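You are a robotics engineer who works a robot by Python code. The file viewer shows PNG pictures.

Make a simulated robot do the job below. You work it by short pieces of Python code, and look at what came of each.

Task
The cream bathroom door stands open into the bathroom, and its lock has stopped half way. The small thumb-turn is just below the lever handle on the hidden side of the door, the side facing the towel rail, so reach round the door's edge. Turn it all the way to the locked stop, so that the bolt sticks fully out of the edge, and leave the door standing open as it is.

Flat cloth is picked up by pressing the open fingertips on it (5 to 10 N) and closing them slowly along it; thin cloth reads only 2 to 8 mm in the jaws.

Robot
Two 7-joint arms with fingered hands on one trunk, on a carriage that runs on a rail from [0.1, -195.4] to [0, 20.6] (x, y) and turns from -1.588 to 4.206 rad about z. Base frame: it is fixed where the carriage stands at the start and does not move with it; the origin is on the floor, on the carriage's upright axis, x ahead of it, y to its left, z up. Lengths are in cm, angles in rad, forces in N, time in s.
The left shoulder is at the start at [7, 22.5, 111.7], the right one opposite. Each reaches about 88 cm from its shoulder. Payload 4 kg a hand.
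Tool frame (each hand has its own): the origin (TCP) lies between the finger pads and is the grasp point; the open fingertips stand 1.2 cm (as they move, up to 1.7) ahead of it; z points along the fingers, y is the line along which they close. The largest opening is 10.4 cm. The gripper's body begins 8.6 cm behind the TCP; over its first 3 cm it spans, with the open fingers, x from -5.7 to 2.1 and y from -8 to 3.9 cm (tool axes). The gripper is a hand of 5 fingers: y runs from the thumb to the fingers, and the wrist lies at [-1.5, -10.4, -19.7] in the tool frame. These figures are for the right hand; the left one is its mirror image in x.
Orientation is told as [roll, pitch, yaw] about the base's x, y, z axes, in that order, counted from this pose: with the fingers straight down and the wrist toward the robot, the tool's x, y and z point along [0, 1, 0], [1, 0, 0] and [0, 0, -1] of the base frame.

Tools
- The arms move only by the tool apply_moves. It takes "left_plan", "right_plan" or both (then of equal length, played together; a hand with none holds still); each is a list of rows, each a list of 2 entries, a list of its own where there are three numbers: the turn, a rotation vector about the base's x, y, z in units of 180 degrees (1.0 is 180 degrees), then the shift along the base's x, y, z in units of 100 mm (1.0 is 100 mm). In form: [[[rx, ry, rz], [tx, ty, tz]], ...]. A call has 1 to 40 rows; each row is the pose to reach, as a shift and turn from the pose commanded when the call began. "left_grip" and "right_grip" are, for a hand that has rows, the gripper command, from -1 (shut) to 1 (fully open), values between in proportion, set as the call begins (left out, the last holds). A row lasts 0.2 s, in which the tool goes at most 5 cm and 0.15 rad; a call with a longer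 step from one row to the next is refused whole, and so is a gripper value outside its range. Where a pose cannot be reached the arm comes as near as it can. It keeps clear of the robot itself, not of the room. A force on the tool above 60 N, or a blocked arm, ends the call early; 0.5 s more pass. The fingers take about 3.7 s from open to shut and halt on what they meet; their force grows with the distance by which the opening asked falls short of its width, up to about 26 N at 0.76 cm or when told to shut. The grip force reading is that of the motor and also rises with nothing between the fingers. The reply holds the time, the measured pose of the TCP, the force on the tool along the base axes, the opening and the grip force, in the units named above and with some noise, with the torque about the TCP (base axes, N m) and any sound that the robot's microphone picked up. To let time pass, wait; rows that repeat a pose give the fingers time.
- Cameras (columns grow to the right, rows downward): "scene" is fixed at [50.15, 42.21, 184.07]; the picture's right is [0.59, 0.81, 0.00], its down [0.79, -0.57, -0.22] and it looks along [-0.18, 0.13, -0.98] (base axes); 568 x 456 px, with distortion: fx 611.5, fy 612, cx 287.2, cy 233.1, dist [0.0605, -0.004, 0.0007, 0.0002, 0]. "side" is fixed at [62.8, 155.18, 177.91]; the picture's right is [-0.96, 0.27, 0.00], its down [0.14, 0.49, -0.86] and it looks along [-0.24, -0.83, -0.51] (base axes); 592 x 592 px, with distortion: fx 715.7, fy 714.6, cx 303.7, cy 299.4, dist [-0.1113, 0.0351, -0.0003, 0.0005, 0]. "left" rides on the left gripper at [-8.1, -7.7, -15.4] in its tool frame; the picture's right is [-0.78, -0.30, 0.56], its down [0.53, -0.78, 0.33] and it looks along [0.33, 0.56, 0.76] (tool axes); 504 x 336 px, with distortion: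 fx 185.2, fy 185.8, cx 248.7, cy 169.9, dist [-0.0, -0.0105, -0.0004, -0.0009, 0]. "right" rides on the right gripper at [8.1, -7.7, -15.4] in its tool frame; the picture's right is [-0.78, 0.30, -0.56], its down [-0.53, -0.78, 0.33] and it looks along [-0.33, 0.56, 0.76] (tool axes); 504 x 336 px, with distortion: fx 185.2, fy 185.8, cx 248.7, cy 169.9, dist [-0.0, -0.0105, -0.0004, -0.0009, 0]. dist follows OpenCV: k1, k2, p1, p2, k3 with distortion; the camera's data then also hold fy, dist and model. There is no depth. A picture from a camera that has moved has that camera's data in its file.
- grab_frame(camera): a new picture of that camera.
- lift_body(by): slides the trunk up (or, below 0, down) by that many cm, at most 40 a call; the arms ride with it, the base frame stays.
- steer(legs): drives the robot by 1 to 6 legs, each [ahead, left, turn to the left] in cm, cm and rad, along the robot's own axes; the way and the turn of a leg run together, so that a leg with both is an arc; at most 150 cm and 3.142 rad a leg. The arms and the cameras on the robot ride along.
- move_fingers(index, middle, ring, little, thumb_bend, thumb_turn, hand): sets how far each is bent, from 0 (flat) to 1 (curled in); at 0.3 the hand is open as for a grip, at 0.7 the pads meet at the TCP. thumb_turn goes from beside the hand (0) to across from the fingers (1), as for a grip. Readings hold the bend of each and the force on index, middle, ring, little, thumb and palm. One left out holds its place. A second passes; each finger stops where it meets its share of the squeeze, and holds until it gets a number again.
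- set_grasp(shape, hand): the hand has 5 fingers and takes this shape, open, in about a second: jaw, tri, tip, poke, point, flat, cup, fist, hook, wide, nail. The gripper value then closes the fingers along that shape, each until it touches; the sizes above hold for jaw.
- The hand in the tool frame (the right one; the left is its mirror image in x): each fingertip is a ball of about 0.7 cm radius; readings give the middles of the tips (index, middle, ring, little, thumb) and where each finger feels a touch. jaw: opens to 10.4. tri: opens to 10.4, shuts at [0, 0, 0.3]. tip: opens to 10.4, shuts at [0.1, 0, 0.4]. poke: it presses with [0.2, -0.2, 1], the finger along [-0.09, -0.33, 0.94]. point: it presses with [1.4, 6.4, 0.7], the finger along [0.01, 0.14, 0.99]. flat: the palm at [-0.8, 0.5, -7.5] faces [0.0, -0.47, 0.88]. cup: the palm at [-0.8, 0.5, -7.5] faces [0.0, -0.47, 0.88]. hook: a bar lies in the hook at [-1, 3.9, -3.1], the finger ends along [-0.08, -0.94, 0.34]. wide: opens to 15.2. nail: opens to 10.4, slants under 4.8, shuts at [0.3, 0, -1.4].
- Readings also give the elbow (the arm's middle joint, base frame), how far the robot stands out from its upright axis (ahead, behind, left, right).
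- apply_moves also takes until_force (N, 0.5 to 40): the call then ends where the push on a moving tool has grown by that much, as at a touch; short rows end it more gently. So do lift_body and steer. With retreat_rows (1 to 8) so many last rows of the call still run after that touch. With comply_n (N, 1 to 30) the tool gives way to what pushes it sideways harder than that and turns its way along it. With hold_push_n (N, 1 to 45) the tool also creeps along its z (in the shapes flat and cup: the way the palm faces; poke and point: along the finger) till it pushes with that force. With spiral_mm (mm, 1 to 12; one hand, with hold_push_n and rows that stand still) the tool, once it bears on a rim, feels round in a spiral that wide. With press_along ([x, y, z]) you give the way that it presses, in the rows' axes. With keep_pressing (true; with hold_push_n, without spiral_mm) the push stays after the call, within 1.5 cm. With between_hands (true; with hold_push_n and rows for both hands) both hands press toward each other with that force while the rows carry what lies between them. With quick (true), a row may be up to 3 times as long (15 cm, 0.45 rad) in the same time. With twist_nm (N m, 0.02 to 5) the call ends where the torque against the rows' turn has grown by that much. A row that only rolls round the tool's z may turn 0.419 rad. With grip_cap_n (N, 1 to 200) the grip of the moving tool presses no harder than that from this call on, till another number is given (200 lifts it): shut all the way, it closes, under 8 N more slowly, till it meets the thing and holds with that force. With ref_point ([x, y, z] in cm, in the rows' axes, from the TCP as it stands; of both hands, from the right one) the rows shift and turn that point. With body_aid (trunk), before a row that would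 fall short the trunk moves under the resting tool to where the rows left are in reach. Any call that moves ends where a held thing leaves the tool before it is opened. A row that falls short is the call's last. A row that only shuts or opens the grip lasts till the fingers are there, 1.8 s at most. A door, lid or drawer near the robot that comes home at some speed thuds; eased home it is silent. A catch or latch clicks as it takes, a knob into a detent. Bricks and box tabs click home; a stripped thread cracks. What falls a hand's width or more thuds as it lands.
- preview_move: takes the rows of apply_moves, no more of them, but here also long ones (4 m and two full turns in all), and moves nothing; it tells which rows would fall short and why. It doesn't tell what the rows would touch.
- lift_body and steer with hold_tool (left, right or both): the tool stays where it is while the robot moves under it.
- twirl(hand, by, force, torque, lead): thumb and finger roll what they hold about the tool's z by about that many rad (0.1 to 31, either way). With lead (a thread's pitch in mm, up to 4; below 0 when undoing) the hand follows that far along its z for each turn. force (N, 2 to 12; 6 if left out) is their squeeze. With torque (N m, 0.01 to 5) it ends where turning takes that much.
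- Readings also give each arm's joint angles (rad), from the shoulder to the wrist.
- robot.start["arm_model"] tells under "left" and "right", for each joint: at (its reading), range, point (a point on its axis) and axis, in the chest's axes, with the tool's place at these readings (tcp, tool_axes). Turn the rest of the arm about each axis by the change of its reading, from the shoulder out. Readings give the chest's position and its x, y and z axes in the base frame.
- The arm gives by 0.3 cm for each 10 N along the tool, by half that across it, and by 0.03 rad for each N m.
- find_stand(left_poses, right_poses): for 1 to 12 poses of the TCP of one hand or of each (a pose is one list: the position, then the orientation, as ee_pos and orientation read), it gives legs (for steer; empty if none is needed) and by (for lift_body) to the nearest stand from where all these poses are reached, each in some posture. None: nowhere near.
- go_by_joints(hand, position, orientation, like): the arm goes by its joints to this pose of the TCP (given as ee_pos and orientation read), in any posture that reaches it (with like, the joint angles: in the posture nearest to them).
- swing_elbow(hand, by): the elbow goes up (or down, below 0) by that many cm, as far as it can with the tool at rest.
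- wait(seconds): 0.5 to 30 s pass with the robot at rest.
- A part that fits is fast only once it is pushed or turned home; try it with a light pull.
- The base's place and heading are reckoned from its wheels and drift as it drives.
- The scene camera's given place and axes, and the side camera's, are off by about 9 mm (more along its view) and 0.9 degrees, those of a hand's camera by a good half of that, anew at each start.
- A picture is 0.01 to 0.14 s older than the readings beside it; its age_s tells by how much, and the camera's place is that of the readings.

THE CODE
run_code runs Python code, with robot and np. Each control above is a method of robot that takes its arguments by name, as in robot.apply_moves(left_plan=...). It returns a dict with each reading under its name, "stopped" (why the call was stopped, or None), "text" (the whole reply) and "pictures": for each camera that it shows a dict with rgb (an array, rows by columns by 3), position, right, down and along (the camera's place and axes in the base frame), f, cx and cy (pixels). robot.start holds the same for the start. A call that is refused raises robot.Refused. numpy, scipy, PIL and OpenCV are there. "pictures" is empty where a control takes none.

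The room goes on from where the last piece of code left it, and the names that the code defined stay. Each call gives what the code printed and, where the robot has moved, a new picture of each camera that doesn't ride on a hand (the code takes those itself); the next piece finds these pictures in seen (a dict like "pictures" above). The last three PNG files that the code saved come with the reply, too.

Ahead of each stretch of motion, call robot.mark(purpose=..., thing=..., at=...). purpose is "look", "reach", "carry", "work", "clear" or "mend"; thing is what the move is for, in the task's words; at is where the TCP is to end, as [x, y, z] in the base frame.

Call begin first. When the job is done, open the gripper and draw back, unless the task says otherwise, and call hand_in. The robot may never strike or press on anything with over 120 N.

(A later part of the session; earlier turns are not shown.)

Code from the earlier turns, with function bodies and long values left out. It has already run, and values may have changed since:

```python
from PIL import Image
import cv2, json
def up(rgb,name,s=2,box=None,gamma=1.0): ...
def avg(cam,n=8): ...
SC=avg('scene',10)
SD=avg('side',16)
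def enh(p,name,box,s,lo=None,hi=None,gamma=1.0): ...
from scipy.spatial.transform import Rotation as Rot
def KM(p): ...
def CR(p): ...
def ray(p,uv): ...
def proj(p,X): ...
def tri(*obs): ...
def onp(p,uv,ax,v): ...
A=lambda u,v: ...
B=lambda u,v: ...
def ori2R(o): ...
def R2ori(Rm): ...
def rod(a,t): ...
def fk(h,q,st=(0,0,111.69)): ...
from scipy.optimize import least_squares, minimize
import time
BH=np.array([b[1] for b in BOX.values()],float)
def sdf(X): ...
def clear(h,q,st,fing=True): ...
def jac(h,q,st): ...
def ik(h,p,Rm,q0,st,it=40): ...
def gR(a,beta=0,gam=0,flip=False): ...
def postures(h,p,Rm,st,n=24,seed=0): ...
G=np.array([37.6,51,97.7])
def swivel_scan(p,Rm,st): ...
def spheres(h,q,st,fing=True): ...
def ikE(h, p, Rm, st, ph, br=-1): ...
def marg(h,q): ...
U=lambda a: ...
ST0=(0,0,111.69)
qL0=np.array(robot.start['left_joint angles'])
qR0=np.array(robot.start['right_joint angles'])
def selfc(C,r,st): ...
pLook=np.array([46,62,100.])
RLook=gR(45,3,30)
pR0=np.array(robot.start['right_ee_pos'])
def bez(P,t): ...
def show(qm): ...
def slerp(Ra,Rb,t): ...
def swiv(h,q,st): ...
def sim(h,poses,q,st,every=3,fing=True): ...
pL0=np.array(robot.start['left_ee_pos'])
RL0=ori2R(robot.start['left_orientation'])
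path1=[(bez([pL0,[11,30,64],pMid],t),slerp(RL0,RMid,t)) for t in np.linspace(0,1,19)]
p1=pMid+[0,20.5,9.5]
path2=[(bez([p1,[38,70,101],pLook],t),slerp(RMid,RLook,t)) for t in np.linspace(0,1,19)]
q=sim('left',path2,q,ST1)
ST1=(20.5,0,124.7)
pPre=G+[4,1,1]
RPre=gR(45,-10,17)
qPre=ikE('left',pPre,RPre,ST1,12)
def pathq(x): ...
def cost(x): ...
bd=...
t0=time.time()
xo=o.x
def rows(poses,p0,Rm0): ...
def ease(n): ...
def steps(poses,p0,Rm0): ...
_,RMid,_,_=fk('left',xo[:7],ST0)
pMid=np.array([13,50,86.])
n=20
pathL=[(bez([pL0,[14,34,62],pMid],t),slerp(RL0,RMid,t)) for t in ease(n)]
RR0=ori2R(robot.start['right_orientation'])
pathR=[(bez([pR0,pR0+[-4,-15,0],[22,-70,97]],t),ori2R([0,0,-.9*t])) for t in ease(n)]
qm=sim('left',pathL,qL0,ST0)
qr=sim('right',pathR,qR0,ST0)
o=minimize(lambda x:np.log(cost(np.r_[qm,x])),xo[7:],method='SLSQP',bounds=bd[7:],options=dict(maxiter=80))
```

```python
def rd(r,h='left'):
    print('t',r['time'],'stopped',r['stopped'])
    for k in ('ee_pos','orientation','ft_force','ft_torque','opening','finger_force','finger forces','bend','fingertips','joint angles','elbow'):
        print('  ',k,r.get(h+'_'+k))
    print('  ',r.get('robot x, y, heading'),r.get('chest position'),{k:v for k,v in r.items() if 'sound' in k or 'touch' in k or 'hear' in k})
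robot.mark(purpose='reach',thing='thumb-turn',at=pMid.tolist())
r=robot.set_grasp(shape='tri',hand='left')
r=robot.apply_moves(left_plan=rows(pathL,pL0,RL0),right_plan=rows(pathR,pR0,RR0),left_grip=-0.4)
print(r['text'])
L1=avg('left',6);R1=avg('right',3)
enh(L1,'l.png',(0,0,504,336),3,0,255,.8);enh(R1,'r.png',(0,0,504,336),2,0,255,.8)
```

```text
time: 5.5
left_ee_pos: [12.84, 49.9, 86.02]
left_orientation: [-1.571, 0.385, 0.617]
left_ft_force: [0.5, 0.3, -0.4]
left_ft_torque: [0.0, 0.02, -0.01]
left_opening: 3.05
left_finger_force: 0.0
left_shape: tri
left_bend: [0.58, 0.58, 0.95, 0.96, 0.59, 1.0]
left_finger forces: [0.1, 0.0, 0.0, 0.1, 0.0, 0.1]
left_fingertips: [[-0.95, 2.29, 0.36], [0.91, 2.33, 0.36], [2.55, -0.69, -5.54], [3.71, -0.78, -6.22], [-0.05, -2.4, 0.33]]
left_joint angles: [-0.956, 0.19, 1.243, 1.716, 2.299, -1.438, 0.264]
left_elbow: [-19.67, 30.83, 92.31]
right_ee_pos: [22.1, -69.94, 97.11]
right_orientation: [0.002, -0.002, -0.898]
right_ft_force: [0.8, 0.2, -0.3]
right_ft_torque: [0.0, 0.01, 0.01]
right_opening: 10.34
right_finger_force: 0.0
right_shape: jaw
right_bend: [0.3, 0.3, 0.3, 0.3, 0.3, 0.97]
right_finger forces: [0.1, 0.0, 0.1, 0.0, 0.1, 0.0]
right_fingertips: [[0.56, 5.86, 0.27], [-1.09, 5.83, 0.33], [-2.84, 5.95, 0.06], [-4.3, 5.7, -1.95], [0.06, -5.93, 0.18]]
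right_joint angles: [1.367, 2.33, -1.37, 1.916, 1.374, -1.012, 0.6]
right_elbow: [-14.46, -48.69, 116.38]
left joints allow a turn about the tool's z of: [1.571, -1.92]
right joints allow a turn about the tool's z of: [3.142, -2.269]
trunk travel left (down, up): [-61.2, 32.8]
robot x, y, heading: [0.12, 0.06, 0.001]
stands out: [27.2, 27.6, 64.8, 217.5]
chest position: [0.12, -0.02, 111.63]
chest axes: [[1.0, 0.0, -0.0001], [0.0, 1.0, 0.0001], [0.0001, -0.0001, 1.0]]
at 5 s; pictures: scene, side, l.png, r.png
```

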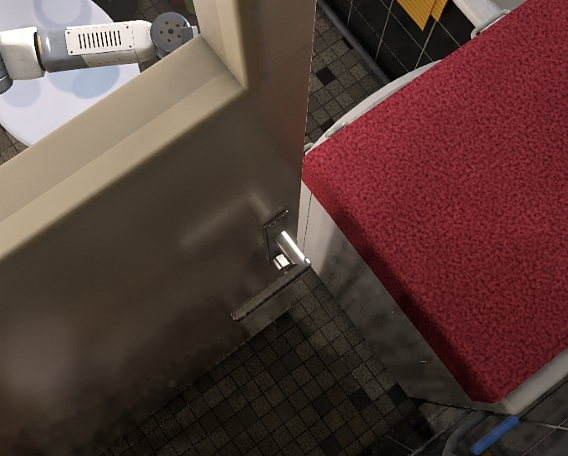

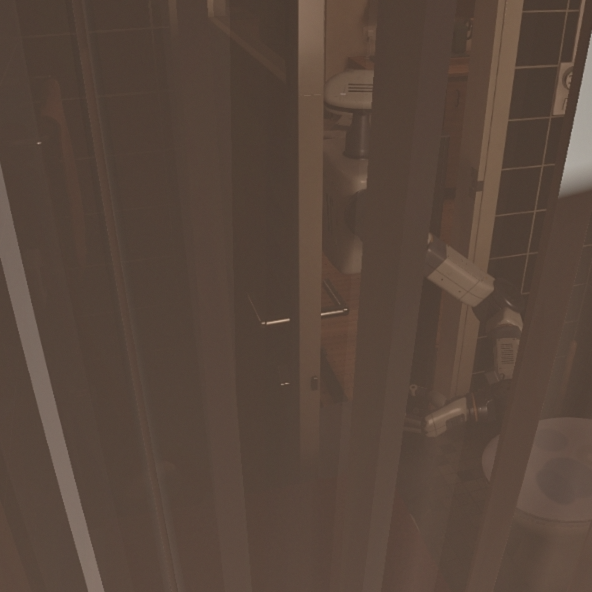

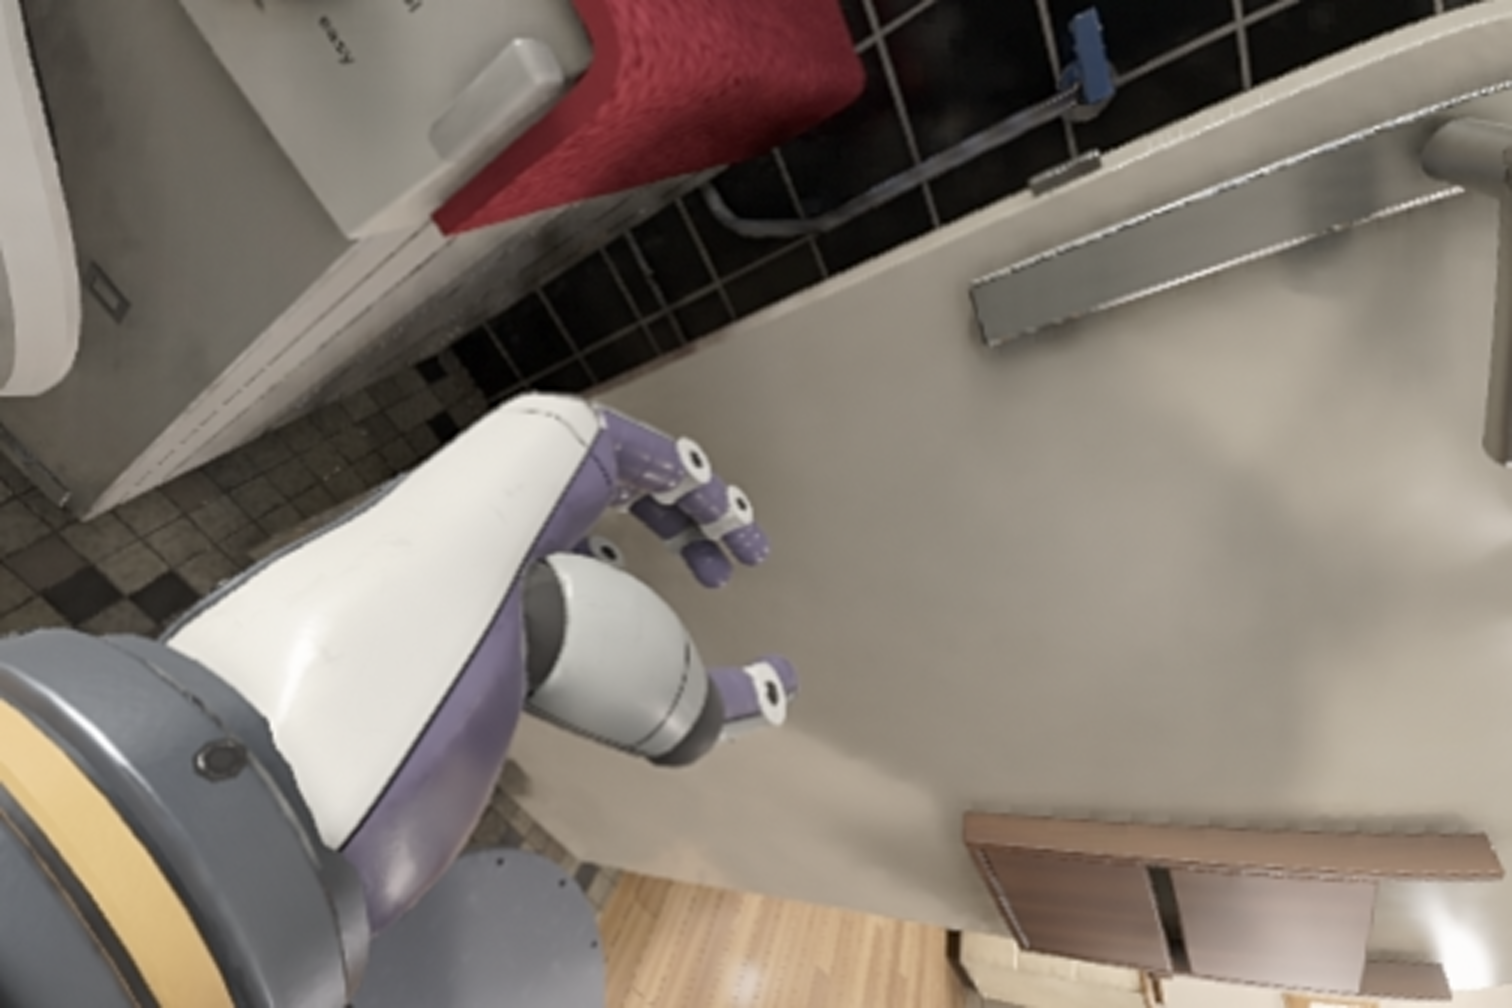

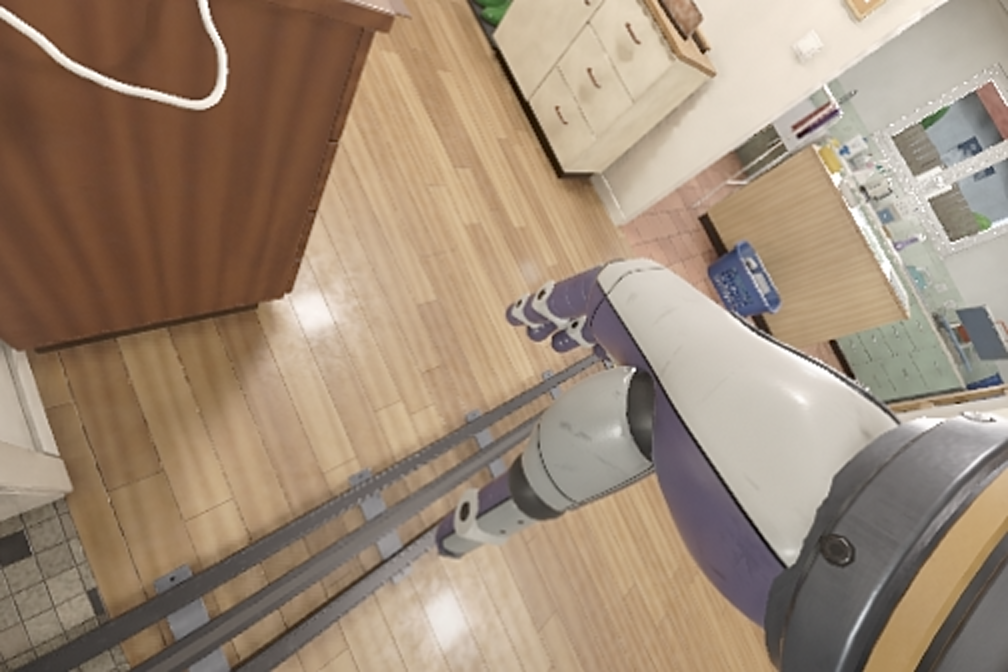

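```python
print('jamb',onp(R1,(35,245),2,0),'sideboard',onp(R1,(18,175),2,0),onp(R1,(128,152),2,0))
robot.mark(purpose='reach',thing='thumb-turn',at=[13,70.4,99])
r=robot.lift_body(by=13); rd(r)
if not r['stopped']:
    r=robot.steer(legs=[[0,20.5,0]]); print(r['text'])
L2=avg('left',6); enh(L2,'l.png',(0,0,504,336),3,0,255,.8)
```

```text
jamb [ 38.928 -36.322   0.   ] sideboard [ 69.261 -38.009   0.   ] [ 69.848 -80.113   0.   ]
t 7.7 stopped None
   ee_pos [12.87, 49.86, 98.99]
   orientation [-1.571, 0.385, 0.617]
   ft_force [-0.5, 0.3, -0.5]
   ft_torque [0.01, -0.01, -0.02]
   opening 3.05
   finger_force 0.1
   finger forces [0.0, 0.0, 0.0, 0.0, 0.1, 0.0]
   bend [0.58, 0.58, 0.95, 0.96, 0.59, 1.0]
   fingertips [[-0.95, 2.29, 0.36], [0.91, 2.33, 0.36], [2.55, -0.69, -5.54], [3.71, -0.78, -6.22], [-0.05, -2.4, 0.33]]
   joint angles [-0.955, 0.19, 1.241, 1.714, 2.297, -1.438, 0.262]
   elbow [-19.76, 30.76, 105.64]
   [0.12, 0.06, 0.001] [0.01, 0.01, 124.79] {}
time: 9.7
left_ee_pos: [12.73, 70.49, 98.84]
left_orientation: [-1.574, 0.383, 0.62]
left_ft_force: [1.0, 0.1, 0.0]
left_ft_torque: [0.02, -0.02, 0.0]
left_opening: 3.05
left_finger_force: 0.1
left_shape: tri
left_bend: [0.58, 0.58, 0.95, 0.96, 0.59, 1.0]
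left_finger forces: [0.1, 0.1, 0.0, 0.0, 0.0, 0.1]
left_fingertips: [[-0.95, 2.29, 0.36], [0.91, 2.33, 0.36], [2.55, -0.69, -5.54], [3.71, -0.78, -6.22], [-0.05, -2.4, 0.33]]
left_joint angles: [-0.956, 0.19, 1.241, 1.716, 2.299, -1.436, 0.264]
left_elbow: [-19.77, 51.17, 105.26]
right_ee_pos: [22.13, -49.38, 110.16]
right_orientation: [0.0, -0.001, -0.897]
right_ft_force: [0.5, 0.1, 1.1]
right_ft_torque: [-0.01, -0.03, 0.0]
right_opening: 10.34
right_finger_force: 0.0
right_shape: jaw
right_bend: [0.3, 0.3, 0.3, 0.3, 0.3, 0.97]
right_finger forces: [0.0, 0.0, 0.1, 0.0, 0.0, 0.0]
right_fingertips: [[0.56, 5.86, 0.27], [-1.09, 5.83, 0.33], [-2.84, 5.95, 0.06], [-4.3, 5.7, -1.95], [0.06, -5.93, 0.18]]
right_joint angles: [1.375, 2.328, -1.374, 1.916, 1.37, -1.018, 0.6]
right_elbow: [-14.25, -27.86, 129.42]
trunk travel left (down, up): [-74.2, 19.8]
robot x, y, heading: [-0.02, 20.41, 0.001]
stands out: [27.2, 27.6, 64.9, 237.9]
chest position: [0.07, 20.68, 124.62]
chest axes: [[1.0, 0.0017, 0.0], [-0.0017, 1.0, -0.0015], [0.0, 0.0015, 1.0]]
at 10 s; pictures: scene, side, l.png
```

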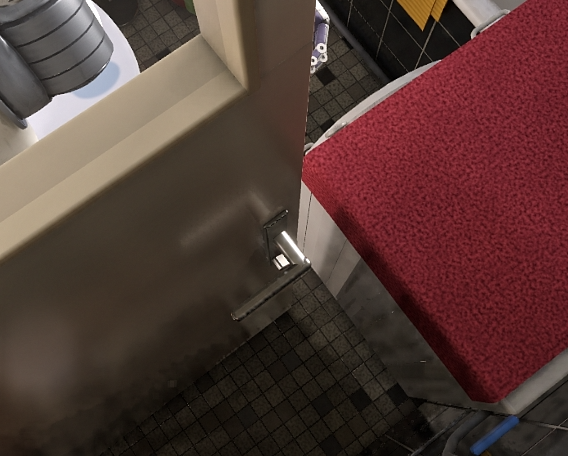

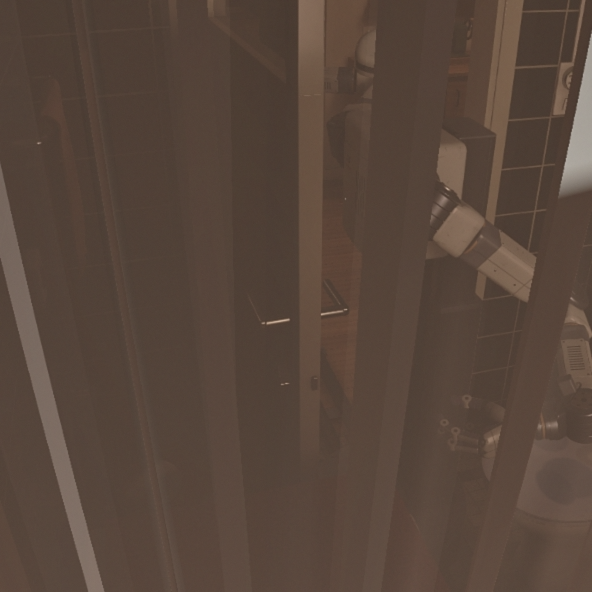

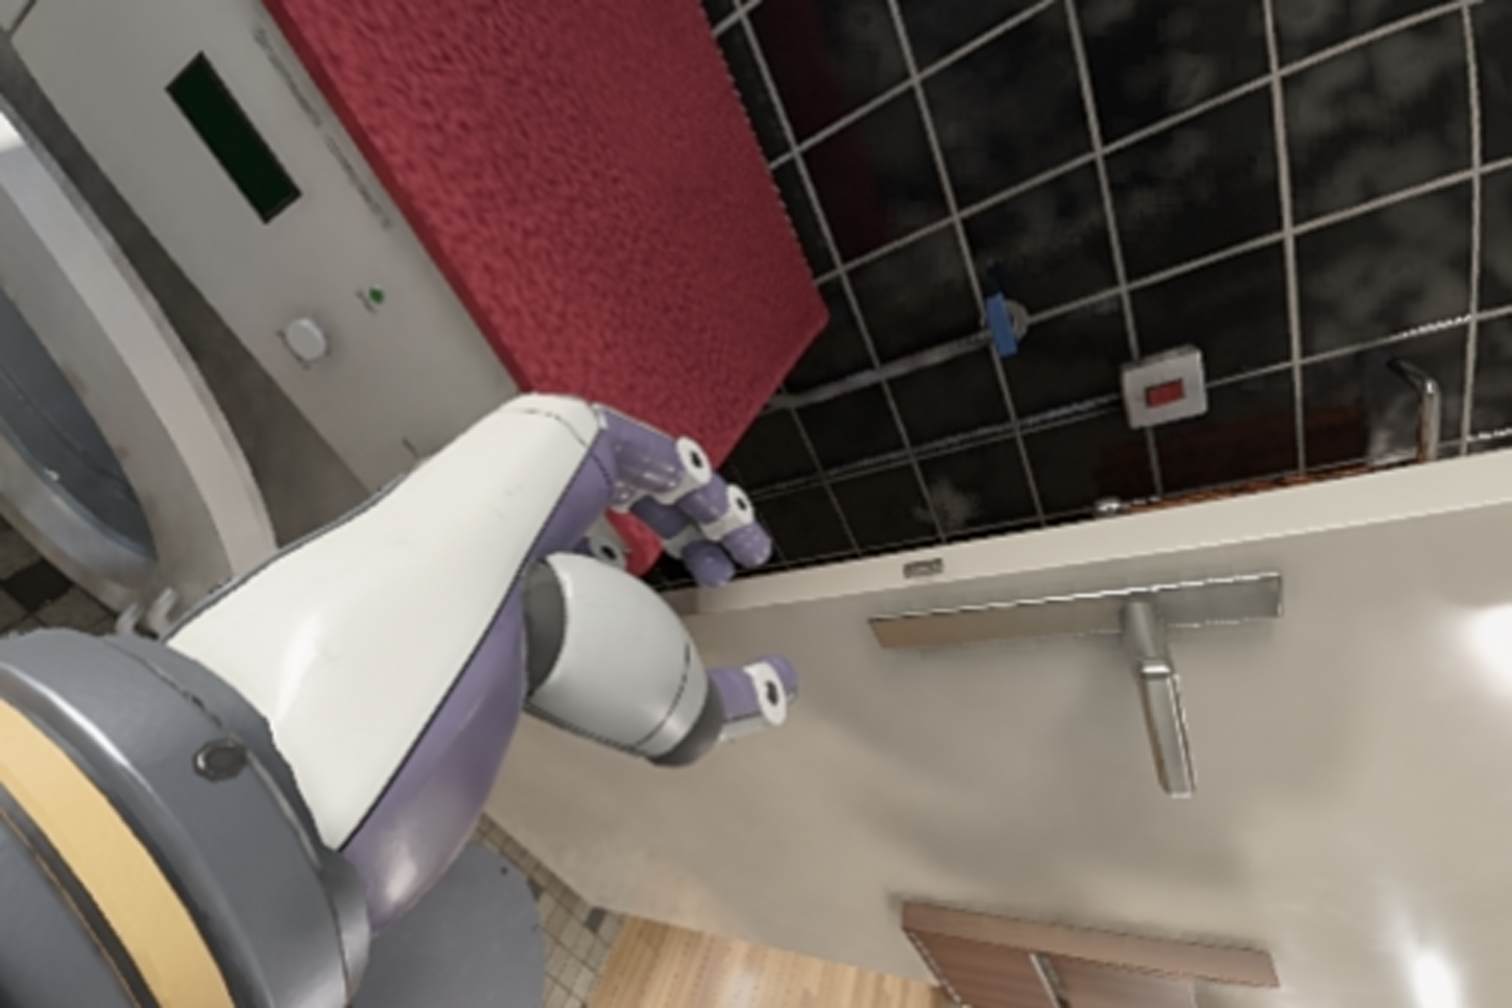

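```python
T=lambda u,v:((u+.5)/3-.5,(v+.5)/3-.5)
print('bolt',tri((L1,T(1066,170)),(L2,T(923,568))),tri((L1,T(1066,170)),(L2,T(923,568)),(SD,B(590,795))))
print('plate low edge',tri((L1,T(975,285)),(L2,T(870,620))),tri((L1,T(993,345)),(L2,T(882,647))))
print('wood',tri((L1,T(965,815)),(L2,T(903,903))),tri((L1,T(1485,835)),(L2,T(1270,953))))
print('washer back corner',tri((L1,T(862,75)),(L2,T(828,320))))
print('edge front',[onp(L2,T(*uv),0,31.5) for uv in [(700,614),(1100,552),(1500,500)]],[onp(L1,T(*uv),0,31.5) for uv in [(800,303),(1300,108)]])
print('edge back',[onp(L2,T(*uv),1,55) for uv in [(800,567),(1100,515),(1500,452)]])
print('lever hidden',tri((L2,T(1108,507)),(SD,B(230,372)),(SC,A(705,575))))
print('socket',onp(L2,T(1165,385),0,88),'rail',tri((L2,T(1428,385)),(SD,(39,143))))
qm=np.array(r['left_joint angles']); ST1=(20.6,0,124.7)
def cost2(qw):
    c=0;pp=[]
    for q in [qm+(qw-qm)*t for t in np.linspace(0,1,16)]:
        C,rr,p,Rm,P=spheres('left',q,ST1); D=(sdf(C)-rr[:,None]).min(1); c+=8*np.maximum(6-D,0).max()**2; pp.append(np.r_[p,P[5]])
    d=np.diff(pp,axis=0); c+=np.linalg.norm(d[:,:3],axis=1).sum()+1.3*np.linalg.norm(p-pPre)+8*Rot.from_matrix(Rm@RPre.T).magnitude()
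    return c
FS=np.array([[-.95,2.3,0.4,.9],[.9,2.3,.4,.9],[3.8,3,-3,1.5],[-.9,4.5,-3,1.3],[1,4.5,-3,1.3],[0,-2.4,.3,.9]])
bd2=[(.7,1.6),(.8,1.3),(-2.0,-.6),(.5,1.6),(1.8,2.6),(-1.8,-.6),(-1.0,1.0)]
o=minimize(lambda x:np.log(cost2(x)),xo[7:],method='SLSQP',bounds=bd2); qW=o.x; print(qW,cost2(qW))
def showq(qa,qb,n=16):
    for t in np.linspace(0,1,n):
        q=qa+(qb-qa)*t; C,rr,p,Rm,P=spheres('left',q,ST1); print(p.round(0),P[5].round(0),P[3].round(0),' '.join(str(x) for x in clear('left',q,ST1)))
showq(qm,qW)
pW,RW,_,_=fk('left',qW,ST1)
q=sim('left',[(pW+(pPre-pW)*t,slerp(RW,RPre,t)) for t in np.linspace(0,1,13)],qW,ST1)
```

```text
bolt (array([32.259, 56.222, 98.273]), [0.04, 0.04]) (array([32.613, 55.964, 98.381]), [0.19, 0.26, 0.38])
plate low edge (array([30.635, 53.368, 93.573]), [0.11, 0.11]) (array([30.826, 50.243, 93.481]), [0.23, 0.23])
wood (array([31.816,  6.266, 80.045]), [0.1, 0.1]) (array([ 32.322,   5.599, 115.33 ]), [0.01, 0.01])
washer back corner (array([70.295, 67.904, 86.09 ]), [0.12, 0.12])
edge front [array([31.5  , 55.495, 78.031]), array([ 31.5  ,  56.011, 108.995]), array([ 31.5  ,  55.467, 125.752])] [array([31.5  , 55.765, 84.938]), array([ 31.5  ,  54.901, 106.065])]
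edge back [array([36.726, 55.   , 86.38 ]), array([ 36.734,  55.   , 109.489]), array([ 35.927,  55.   , 127.899])]
lever hidden (array([ 41.177,  51.979, 110.45 ]), [0.5, 0.42, 0.18])
socket [ 88.     38.69  121.179] rail (array([ 73.895,  37.622, 141.853]), [0.22, 0.22])
[ 0.7    1.3   -0.6    1.235  2.545 -1.031  1.   ] 113.27645924336036
[13. 70. 99.] [ -7.  81. 101.] [-20.  51. 105.] 11.7 24 washer 15.6
[19. 69. 98.] [-1. 81. 98.] [-17.  54. 103.] 7.9 24 washer 15.6
[24. 68. 98.] [ 6. 81. 96.] [-13.  56. 101.] 6.0 18 washer 13.8
[29. 67. 99.] [12. 81. 95.] [-10.  58.  99.] 6.0 18 washer 8.5
[ 34.  65. 100.] [19. 80. 95.] [-6. 60. 98.] 5.8 13 washer 5.8
[ 38.  63. 101.] [24. 79. 95.] [-3. 62. 98.] 5.7 27 door 6.2
[ 42.  61. 102.] [29. 79. 96.] [ 1. 64. 99.] 5.7 27 door 7.5
[ 46.  60. 104.] [34. 78. 98.] [ 4. 66. 99.] 7.6 27 levH 9.3
[ 49.  58. 106.] [ 38.  77. 100.] [  7.  67. 101.] 7.1 27 levH 11.4
[ 51.  57. 107.] [ 41.  77. 103.] [ 10.  69. 103.] 8.1 27 levH 12.4
[ 54.  57. 109.] [ 43.  77. 105.] [ 12.  70. 105.] 9.8 27 levH 11.7
[ 55.  57. 110.] [ 45.  77. 108.] [ 14.  72. 107.] 11.3 3 levF 11.3
[ 57.  58. 112.] [ 46.  78. 111.] [ 15.  73. 110.] 11.4 3 levF 11.4
[ 59.  60. 113.] [ 47.  79. 114.] [ 15.  74. 113.] 12.0 3 levF 12.0
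[ 60.  63. 114.] [ 47.  81. 116.] [ 15.  75. 115.] 11.9 25 towel 12.6
[ 60.  66. 116.] [ 46.  83. 119.] [ 15.  76. 118.] 11.7 25 towel 13.4
[ 60.  66. 116.] [ 0.7   1.3  -0.6   1.23  2.55 -1.03  1.  ] E [ 15.  76. 118.] W [ 46.  83. 119.] -12 11.7 25 towel 13.4 22.0 0.0
[ 55.  62. 112.] [ 0.82  1.15 -0.64  1.03  2.43 -1.49  0.7 ] E [ 19.  74. 116.] W [ 50.  84. 116.] -19 10.9 3 levF 10.9 20.8 0.0
[ 51.  59. 107.] [ 0.92  1.02 -0.73  0.95  2.27 -1.8   0.43] E [ 23.  71. 114.] W [ 54.  80. 114.] -22 8.3 3 levF 8.3 19.5 0.0
[ 46.  55. 103.] [ 0.95  0.94 -0.83  1.04  2.09 -1.96  0.19] E [ 25.  70. 113.] W [ 57.  73. 113.] -20 6.2 27 levH 6.6 18.5 0.0
[42. 52. 99.] [ 0.94  0.89 -0.95  1.28  1.91 -2.01  0.03] E [ 26.  68. 112.] W [ 57.  62. 111.] -18 3.9 27 door 5.5 17.8 0.0
at 10 s; pictures: none, as the robot has not moved
```

```python
G=np.array([37.5,51.4,97.0])
pPre=G+[5,1.5,1.5];qPre=ikE('left',pPre,RPre,ST1,12);print(qPre)
def cost2(qw):
    c=0;pp=[];Rs=[]
    for k,q in enumerate([qm+(qw-qm)*t for t in np.linspace(0,1,12)]+[qw+(qPre-qw)*t for t in np.linspace(0,1,10)[1:]]):
        C,rr,p,Rm,P=spheres('left',q,ST1); D=(sdf(C)-rr[:,None]).min(1); c+=4*np.maximum(7-D,0).max()**2*(k<19); pp.append(np.r_[p,P[5]])
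    d=np.diff(pp,axis=0); c+=np.linalg.norm(d[:,:3],axis=1).sum()+.3*np.linalg.norm(d[:,3:],axis=1).sum()+6*(np.linalg.norm(qw-qm)+np.linalg.norm(qw-qPre))
    return c
bd2=[(.2,1.6),(.6,1.3),(-2.0,.4),(.5,1.8),(1.8,2.6),(-1.8,-.6),(-1.0,1.0)]
for lb in (.2,.5,.8):
    bd2[0]=(lb,1.6)
    o=minimize(lambda x:np.log(cost2(x)),xo[7:],method='SLSQP',bounds=bd2); print(o.x,cost2(o.x))
    if lb==.2: qW=o.x
showq(qm,qW,12);print();showq(qW,qPre,10)
```

```text
[ 1.418  0.932 -1.756  1.211  2.269 -1.761 -0.168]
[ 0.2    0.998  0.314  1.184  2.165 -1.8   -0.89 ] 113.98331841664468
[ 0.5    1.145  0.075  1.104  2.16  -1.8   -0.641] 127.79482767329449
[ 0.8    1.183 -0.059  1.017  2.135 -1.8   -0.836] 149.6639731256161
[13. 70. 99.] [ -7.  81. 101.] [-20.  51. 105.] 11.7 24 washer 15.6
[17. 69. 98.] [-2. 82. 99.] [-17.  54. 103.] 8.3 24 washer 15.6
[21. 68. 97.] [ 4. 83. 97.] [-14.  56. 101.] 6.7 18 washer 15.6
[24. 67. 97.] [ 9. 83. 96.] [-10.  58. 100.] 6.7 18 washer 11.7
[28. 66. 97.] [14. 84. 96.] [-7. 60. 99.] 7.4 18 washer 8.6
[31. 65. 97.] [19. 85. 97.] [-3. 62. 99.] 7.9 13 washer 7.9
[34. 65. 98.] [24. 85. 98.] [-0. 64. 99.] 7.2 22 door 9.2
[36. 65. 99.] [ 28.  86. 100.] [  3.  66. 100.] 6.9 22 door 11.3
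[ 38.  65. 100.] [ 32.  86. 103.] [  6.  68. 101.] 7.6 22 door 13.2
[ 40.  66. 101.] [ 35.  87. 106.] [  9.  69. 103.] 8.7 22 door 12.9
[ 42.  67. 103.] [ 38.  88. 109.] [ 11.  71. 105.] 10.2 22 door 12.4
[ 43.  68. 105.] [ 39.  89. 113.] [ 12.  72. 108.] 11.8 22 door 12.0

[ 43.  68. 105.] [ 39.  89. 113.] [ 12.  72. 108.] 11.8 22 door 12.0
[ 45.  64. 104.] [ 44.  85. 112.] [ 15.  72. 108.] 9.9 22 levH 10.7
[ 45.  60. 103.] [ 48.  80. 112.] [ 17.  71. 109.] 7.7 22 levH 9.4
[ 46.  57. 102.] [ 51.  76. 111.] [ 20.  71. 110.] 7.0 22 levH 8.3
[ 46.  54. 101.] [ 54.  72. 111.] [ 22.  70. 111.] 7.5 22 levH 7.5
[ 46.  52. 101.] [ 56.  69. 111.] [ 24.  70. 112.] 7.0 3 levF 7.0
[ 45.  51. 100.] [ 57.  66. 111.] [ 25.  70. 114.] 6.7 21 levH 6.8
[44. 51. 99.] [ 58.  64. 111.] [ 27.  70. 116.] 6.4 27 door 6.6
[43. 51. 99.] [ 58.  63. 111.] [ 28.  69. 119.] 5.6 27 door 5.9
[42. 53. 98.] [ 58.  63. 111.] [ 29.  69. 121.] 4.8 27 door 5.5
at 10 s; pictures: none, as the robot has not moved
```

```python
pW,RW,_,_=fk('left',qW,ST1)
robot.mark(purpose='reach',thing='thumb-turn',at=pW.round(1).tolist())
r=robot.go_by_joints(hand='left',position=pW.tolist(),orientation=R2ori(RW).tolist(),like=qW.tolist()); rd(r)
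L3=avg('left',8); enh(L3,'l.png',(0,0,504,336),3,0,255,.7); r3=r; SC3=avg('scene',6); SD3=avg('side',10)
```

```text
t 12.6 stopped None
   ee_pos [42.75, 68.16, 104.71]
   orientation [-0.585, -0.526, -0.77]
   ft_force [-0.2, -0.6, -0.3]
   ft_torque [-0.02, 0.01, -0.03]
   opening 3.05
   finger_force 0.2
   finger forces [0.0, 0.1, 0.0, 0.0, 0.0, 0.0]
   bend [0.58, 0.58, 0.95, 0.96, 0.59, 1.0]
   fingertips [[-0.95, 2.29, 0.36], [0.91, 2.33, 0.36], [2.55, -0.69, -5.54], [3.71, -0.78, -6.22], [-0.05, -2.4, 0.33]]
   joint angles [0.199, 1.007, 0.302, 1.182, 2.173, -1.794, -0.895]
   elbow [12.23, 72.45, 107.73]
   [-0.02, 20.44, 0.001] [-0.04, 20.49, 124.63] {}
at 13 s; pictures: scene, side, l.png
```

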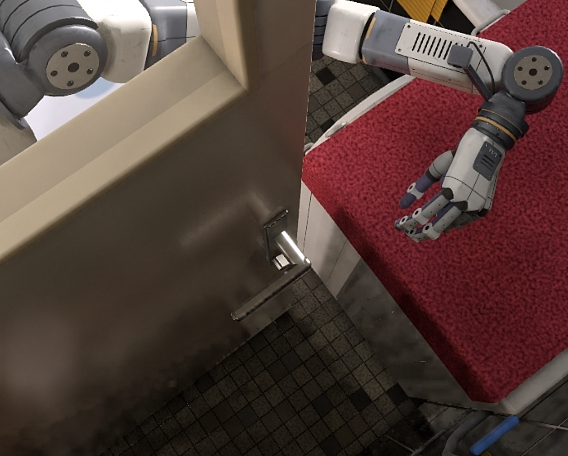

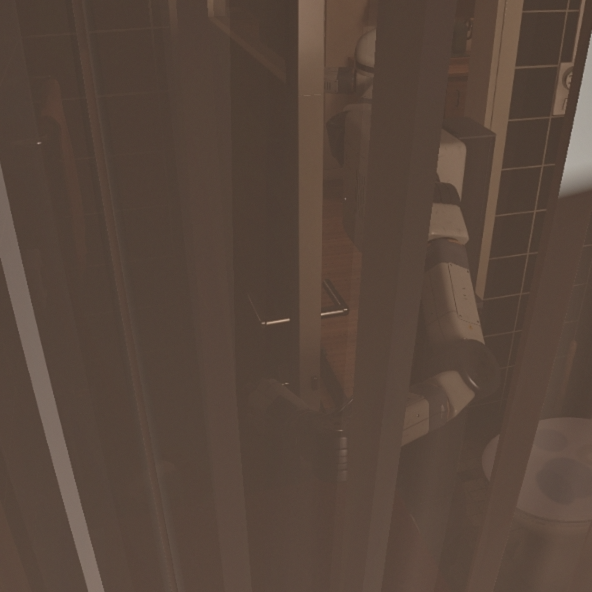

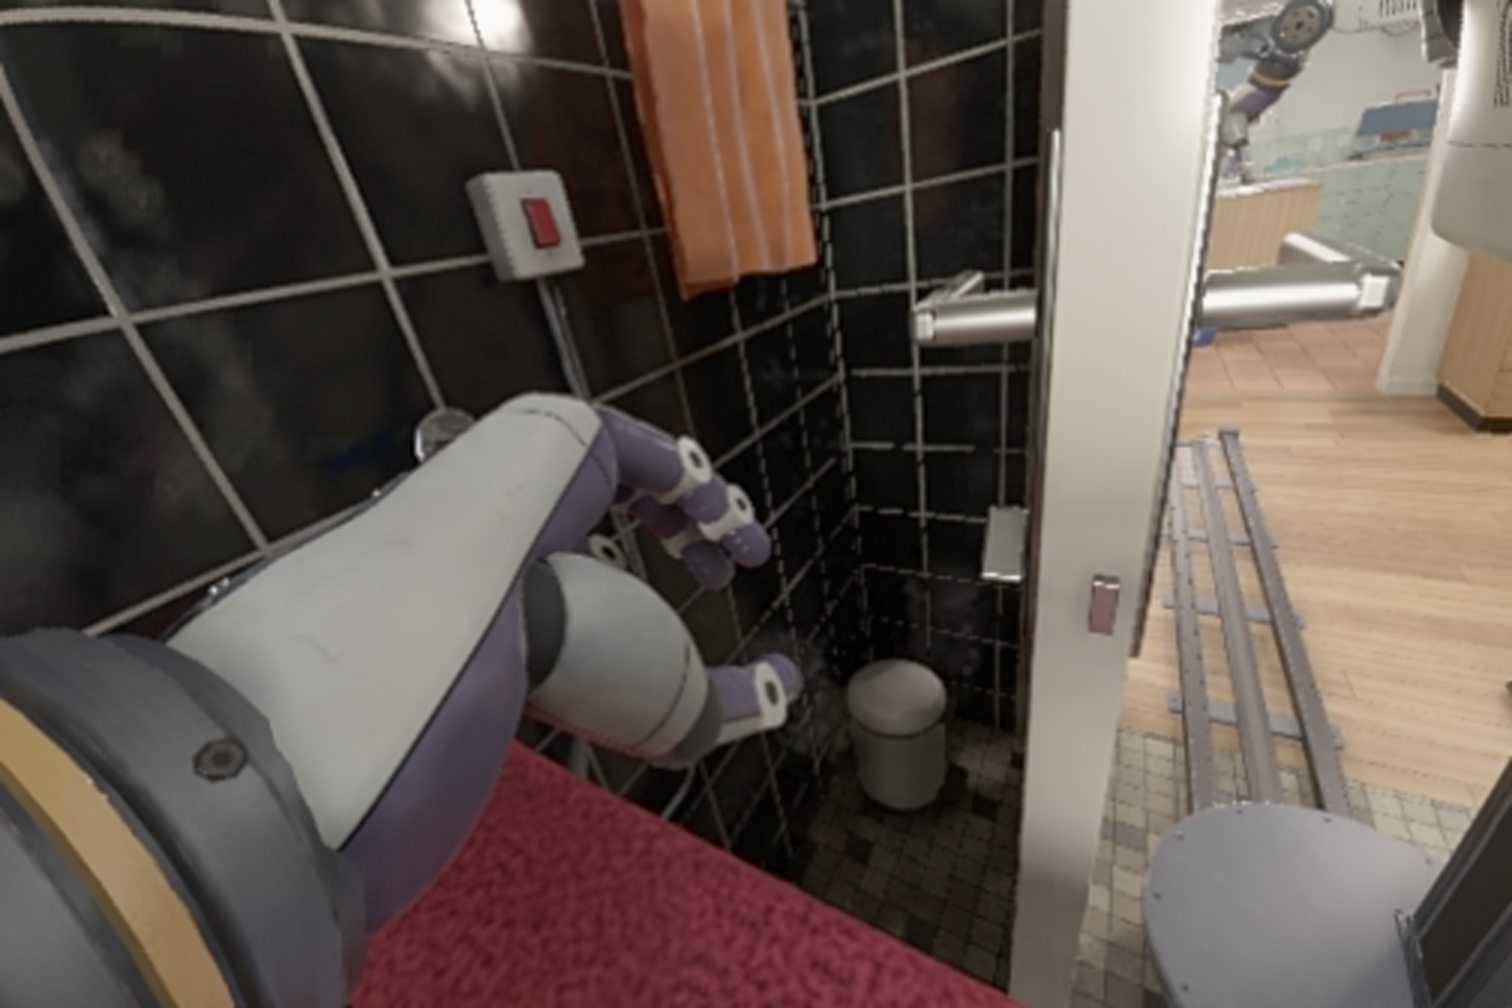

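```python
def tips(r):
    return np.array(r['left_ee_pos'])+np.array(r['left_fingertips'])[[0,1,4]]@ori2R(r['left_orientation']).T
print(L3['position']); print(tips(r3)); print((proj(L3,tips(r3))+.5)*3-.5); print(proj(SC3,tips(r3)))
print('wrist',proj(SC3,fk('left',r3['left_joint angles'],ST1)[2][5]),'cam',proj(SC3,L3['position']))
print('top outer',tri((L3,T(989,508)),(SC,A(485,635))),'top inner',tri((L3,T(1027,509)),(SC,A(420,555))))
print('low outer',onp(L3,T(981,577),1,52.6),'low inner',onp(L3,T(1023,578),1,52.6))
print('lever',tri((L3,T(920,325)),(SC,A(705,575))),tri((L3,T(920,325)),(L2,T(1108,507))))
print('bolt',tri((L3,T(1103,610)),(L1,T(1066,170)),(L2,T(923,568))))
print('edge',[onp(L3,T(*uv),1,55.4) for uv in [(1068,50),(1047,450),(1020,850),(1214,50),(1170,450),(1096,850)]])
def mark_img(p,name,box,s,pts,gamma=.7,rad=None):
    enh(p,name,box,s,0,255,gamma); im=np.array(Image.open(name))
    for X in pts:
        u=(proj(p,X)[0]-box[:2]+.5)*s-.5; rr=3 if rad is None else int(rad*p['f']*s/((X-p['position'])@p['along']))
        cv2.circle(im,(int(u[0]),int(u[1])),rr,(0,255,0),1)
    Image.fromarray(im).save(name)
mark_img(L3,'a.png',(215,140,385,250),8,tips(r3),rad=.7); mark_img(SC3,'b.png',(370,160,470,260),8,tips(r3),rad=.7)
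```

```text
[ 33.08  80.04 115.79]
[[ 43.401  66.148 106.054]
 [ 44.876  66.879 105.186]
 [ 41.193  69.358 103.291]]
[[756.531 547.726]
 [716.624 572.709]
 [778.766 683.83 ]]
[[404.734 217.361]
 [414.811 224.571]
 [409.384 196.205]]
wrist [[537.799  75.878]] cam [[457.832  64.919]]
top outer (array([38.631, 49.497, 99.701]), [0.16, 0.16]) top inner (array([36.745, 49.375, 99.762]), [0.07, 0.07])
low outer [38.58  52.6   96.947] low inner [36.466 52.6   97.287]
lever (array([ 41.401,  51.827, 110.655]), [0.2, 0.2]) (array([ 41.593,  52.095, 110.417]), [0.26, 0.26])
bolt (array([32.695, 56.012, 98.3  ]), [0.19, 0.14, 0.2])
edge [array([ 35.404,  55.4  , 119.414]), array([ 35.421,  55.4  , 105.763]), array([35.539, 55.4  , 78.59 ]), array([ 31.543,  55.4  , 118.429]), array([ 31.242,  55.4  , 105.933]), array([31.598, 55.4  , 81.211])]
at 13 s; pictures: a.png, b.png
```

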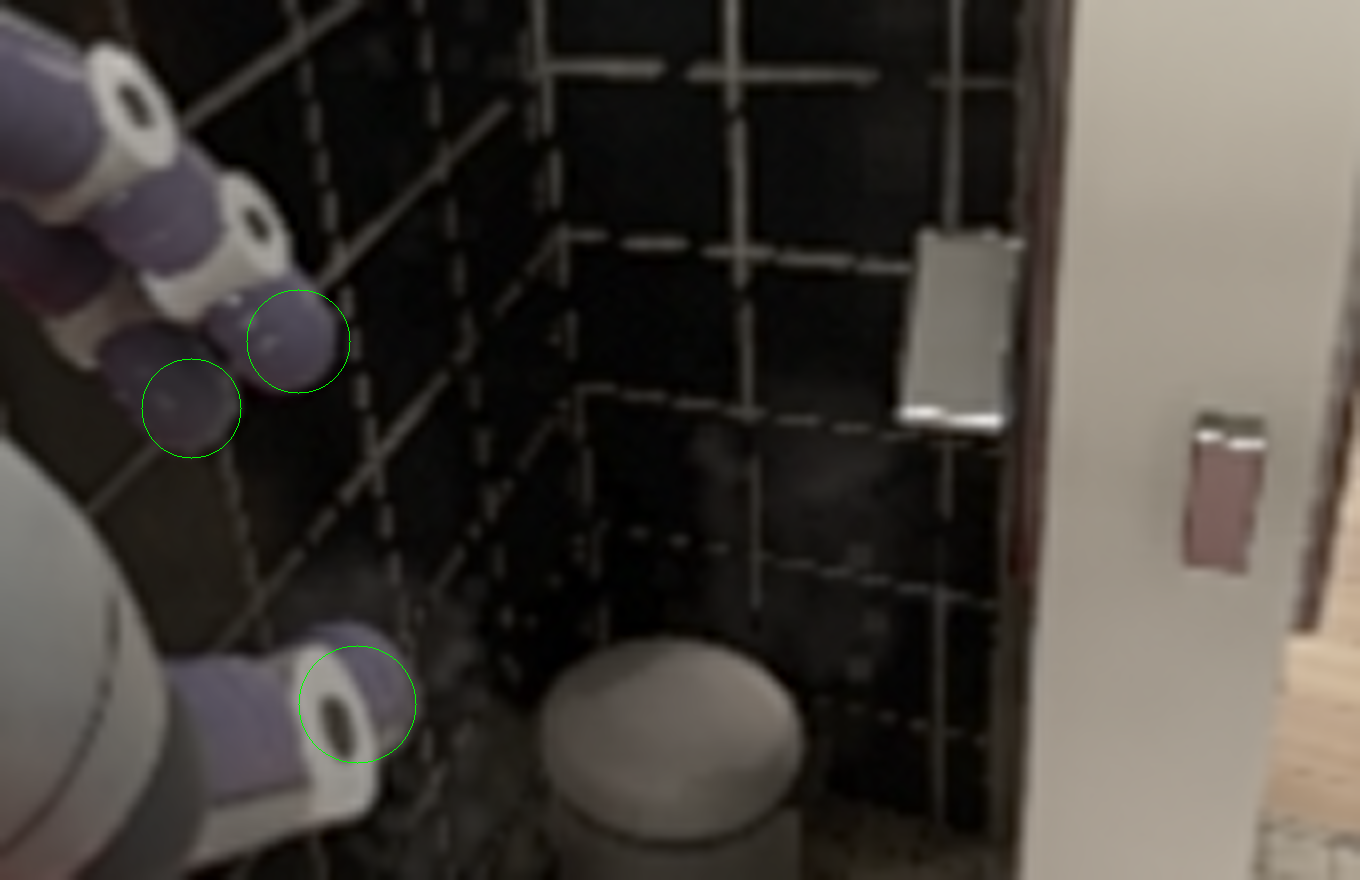

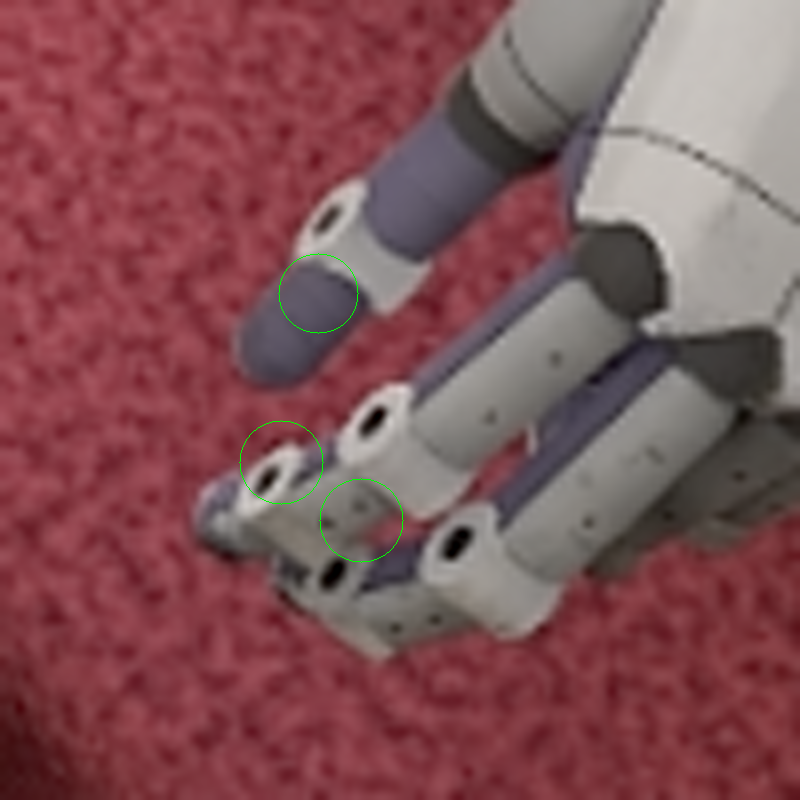

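```python
G=np.array([37.5,52.1,98.4]); BH[4,1]=53.2;BH[5,1]=53.2
pPre=G-RPre[:,2]*5; qPre=ikE('left',pPre,RPre,ST1,10); print(pPre,qPre)
showq(np.array(r['left_joint angles']),qPre,8)
robot.mark(purpose='reach',thing='thumb-turn',at=pPre.round(1).tolist())
r=robot.go_by_joints(hand='left',position=pPre.tolist(),orientation=R2ori(RPre).tolist(),like=qPre.tolist()); rd(r)
L4=avg('left',10); r4=r; SC4=avg('scene',6); SD4=avg('side',14)
enh(L4,'l.png',(0,0,504,336),3,0,255,.7); mark_img(L4,'a.png',(200,140,330,250),9,tips(r4),rad=.7); mark_img(SC4,'b.png',(245,210,365,330),8,tips(r4),rad=.7)
```

```text
[ 42.209  52.504 100.032] [ 1.427  0.952 -1.721  1.255  2.266 -1.778 -0.124]
[ 43.  68. 105.] [ 39.  89. 113.] [ 12.  72. 108.] 11.7 3 levF 11.7
[ 45.  63. 104.] [ 45.  83. 112.] [ 16.  72. 108.] 8.4 22 levH 10.0
[ 46.  58. 103.] [ 50.  78. 112.] [ 19.  71. 109.] 6.4 22 levH 8.5
[ 46.  54. 102.] [ 53.  73. 112.] [ 21.  71. 111.] 6.6 22 levH 7.4
[ 45.  52. 102.] [ 56.  69. 112.] [ 24.  70. 113.] 6.2 21 levH 6.8
[ 44.  51. 101.] [ 57.  65. 112.] [ 26.  70. 116.] 5.3 21 levH 6.8
[ 43.  51. 100.] [ 58.  63. 112.] [ 27.  70. 118.] 4.9 21 levH 6.6
[ 42.  52. 100.] [ 58.  62. 113.] [ 28.  70. 121.] 4.5 27 door 6.0
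t 16.3 stopped None
   ee_pos [42.26, 52.54, 99.98]
   orientation [-1.111, 0.744, -1.16]
   ft_force [0.7, -0.1, 0.1]
   ft_torque [0.0, -0.03, 0.01]
   opening 3.05
   finger_force 0.1
   finger forces [0.0, 0.0, 0.0, 0.0, 0.0, 0.0]
   bend [0.58, 0.58, 0.95, 0.96, 0.59, 1.0]
   fingertips [[-0.95, 2.29, 0.36], [0.91, 2.33, 0.36], [2.55, -0.69, -5.54], [3.71, -0.78, -6.22], [-0.05, -2.4, 0.33]]
   joint angles [1.379, 0.953, -1.639, 1.25, 2.227, -1.805, -0.108]
   elbow [27.9, 69.38, 120.51]
   [-0.02, 20.44, 0.001] [-0.02, 20.48, 124.63] {}
at 16 s; pictures: scene, side, l.png, a.png, b.png
```

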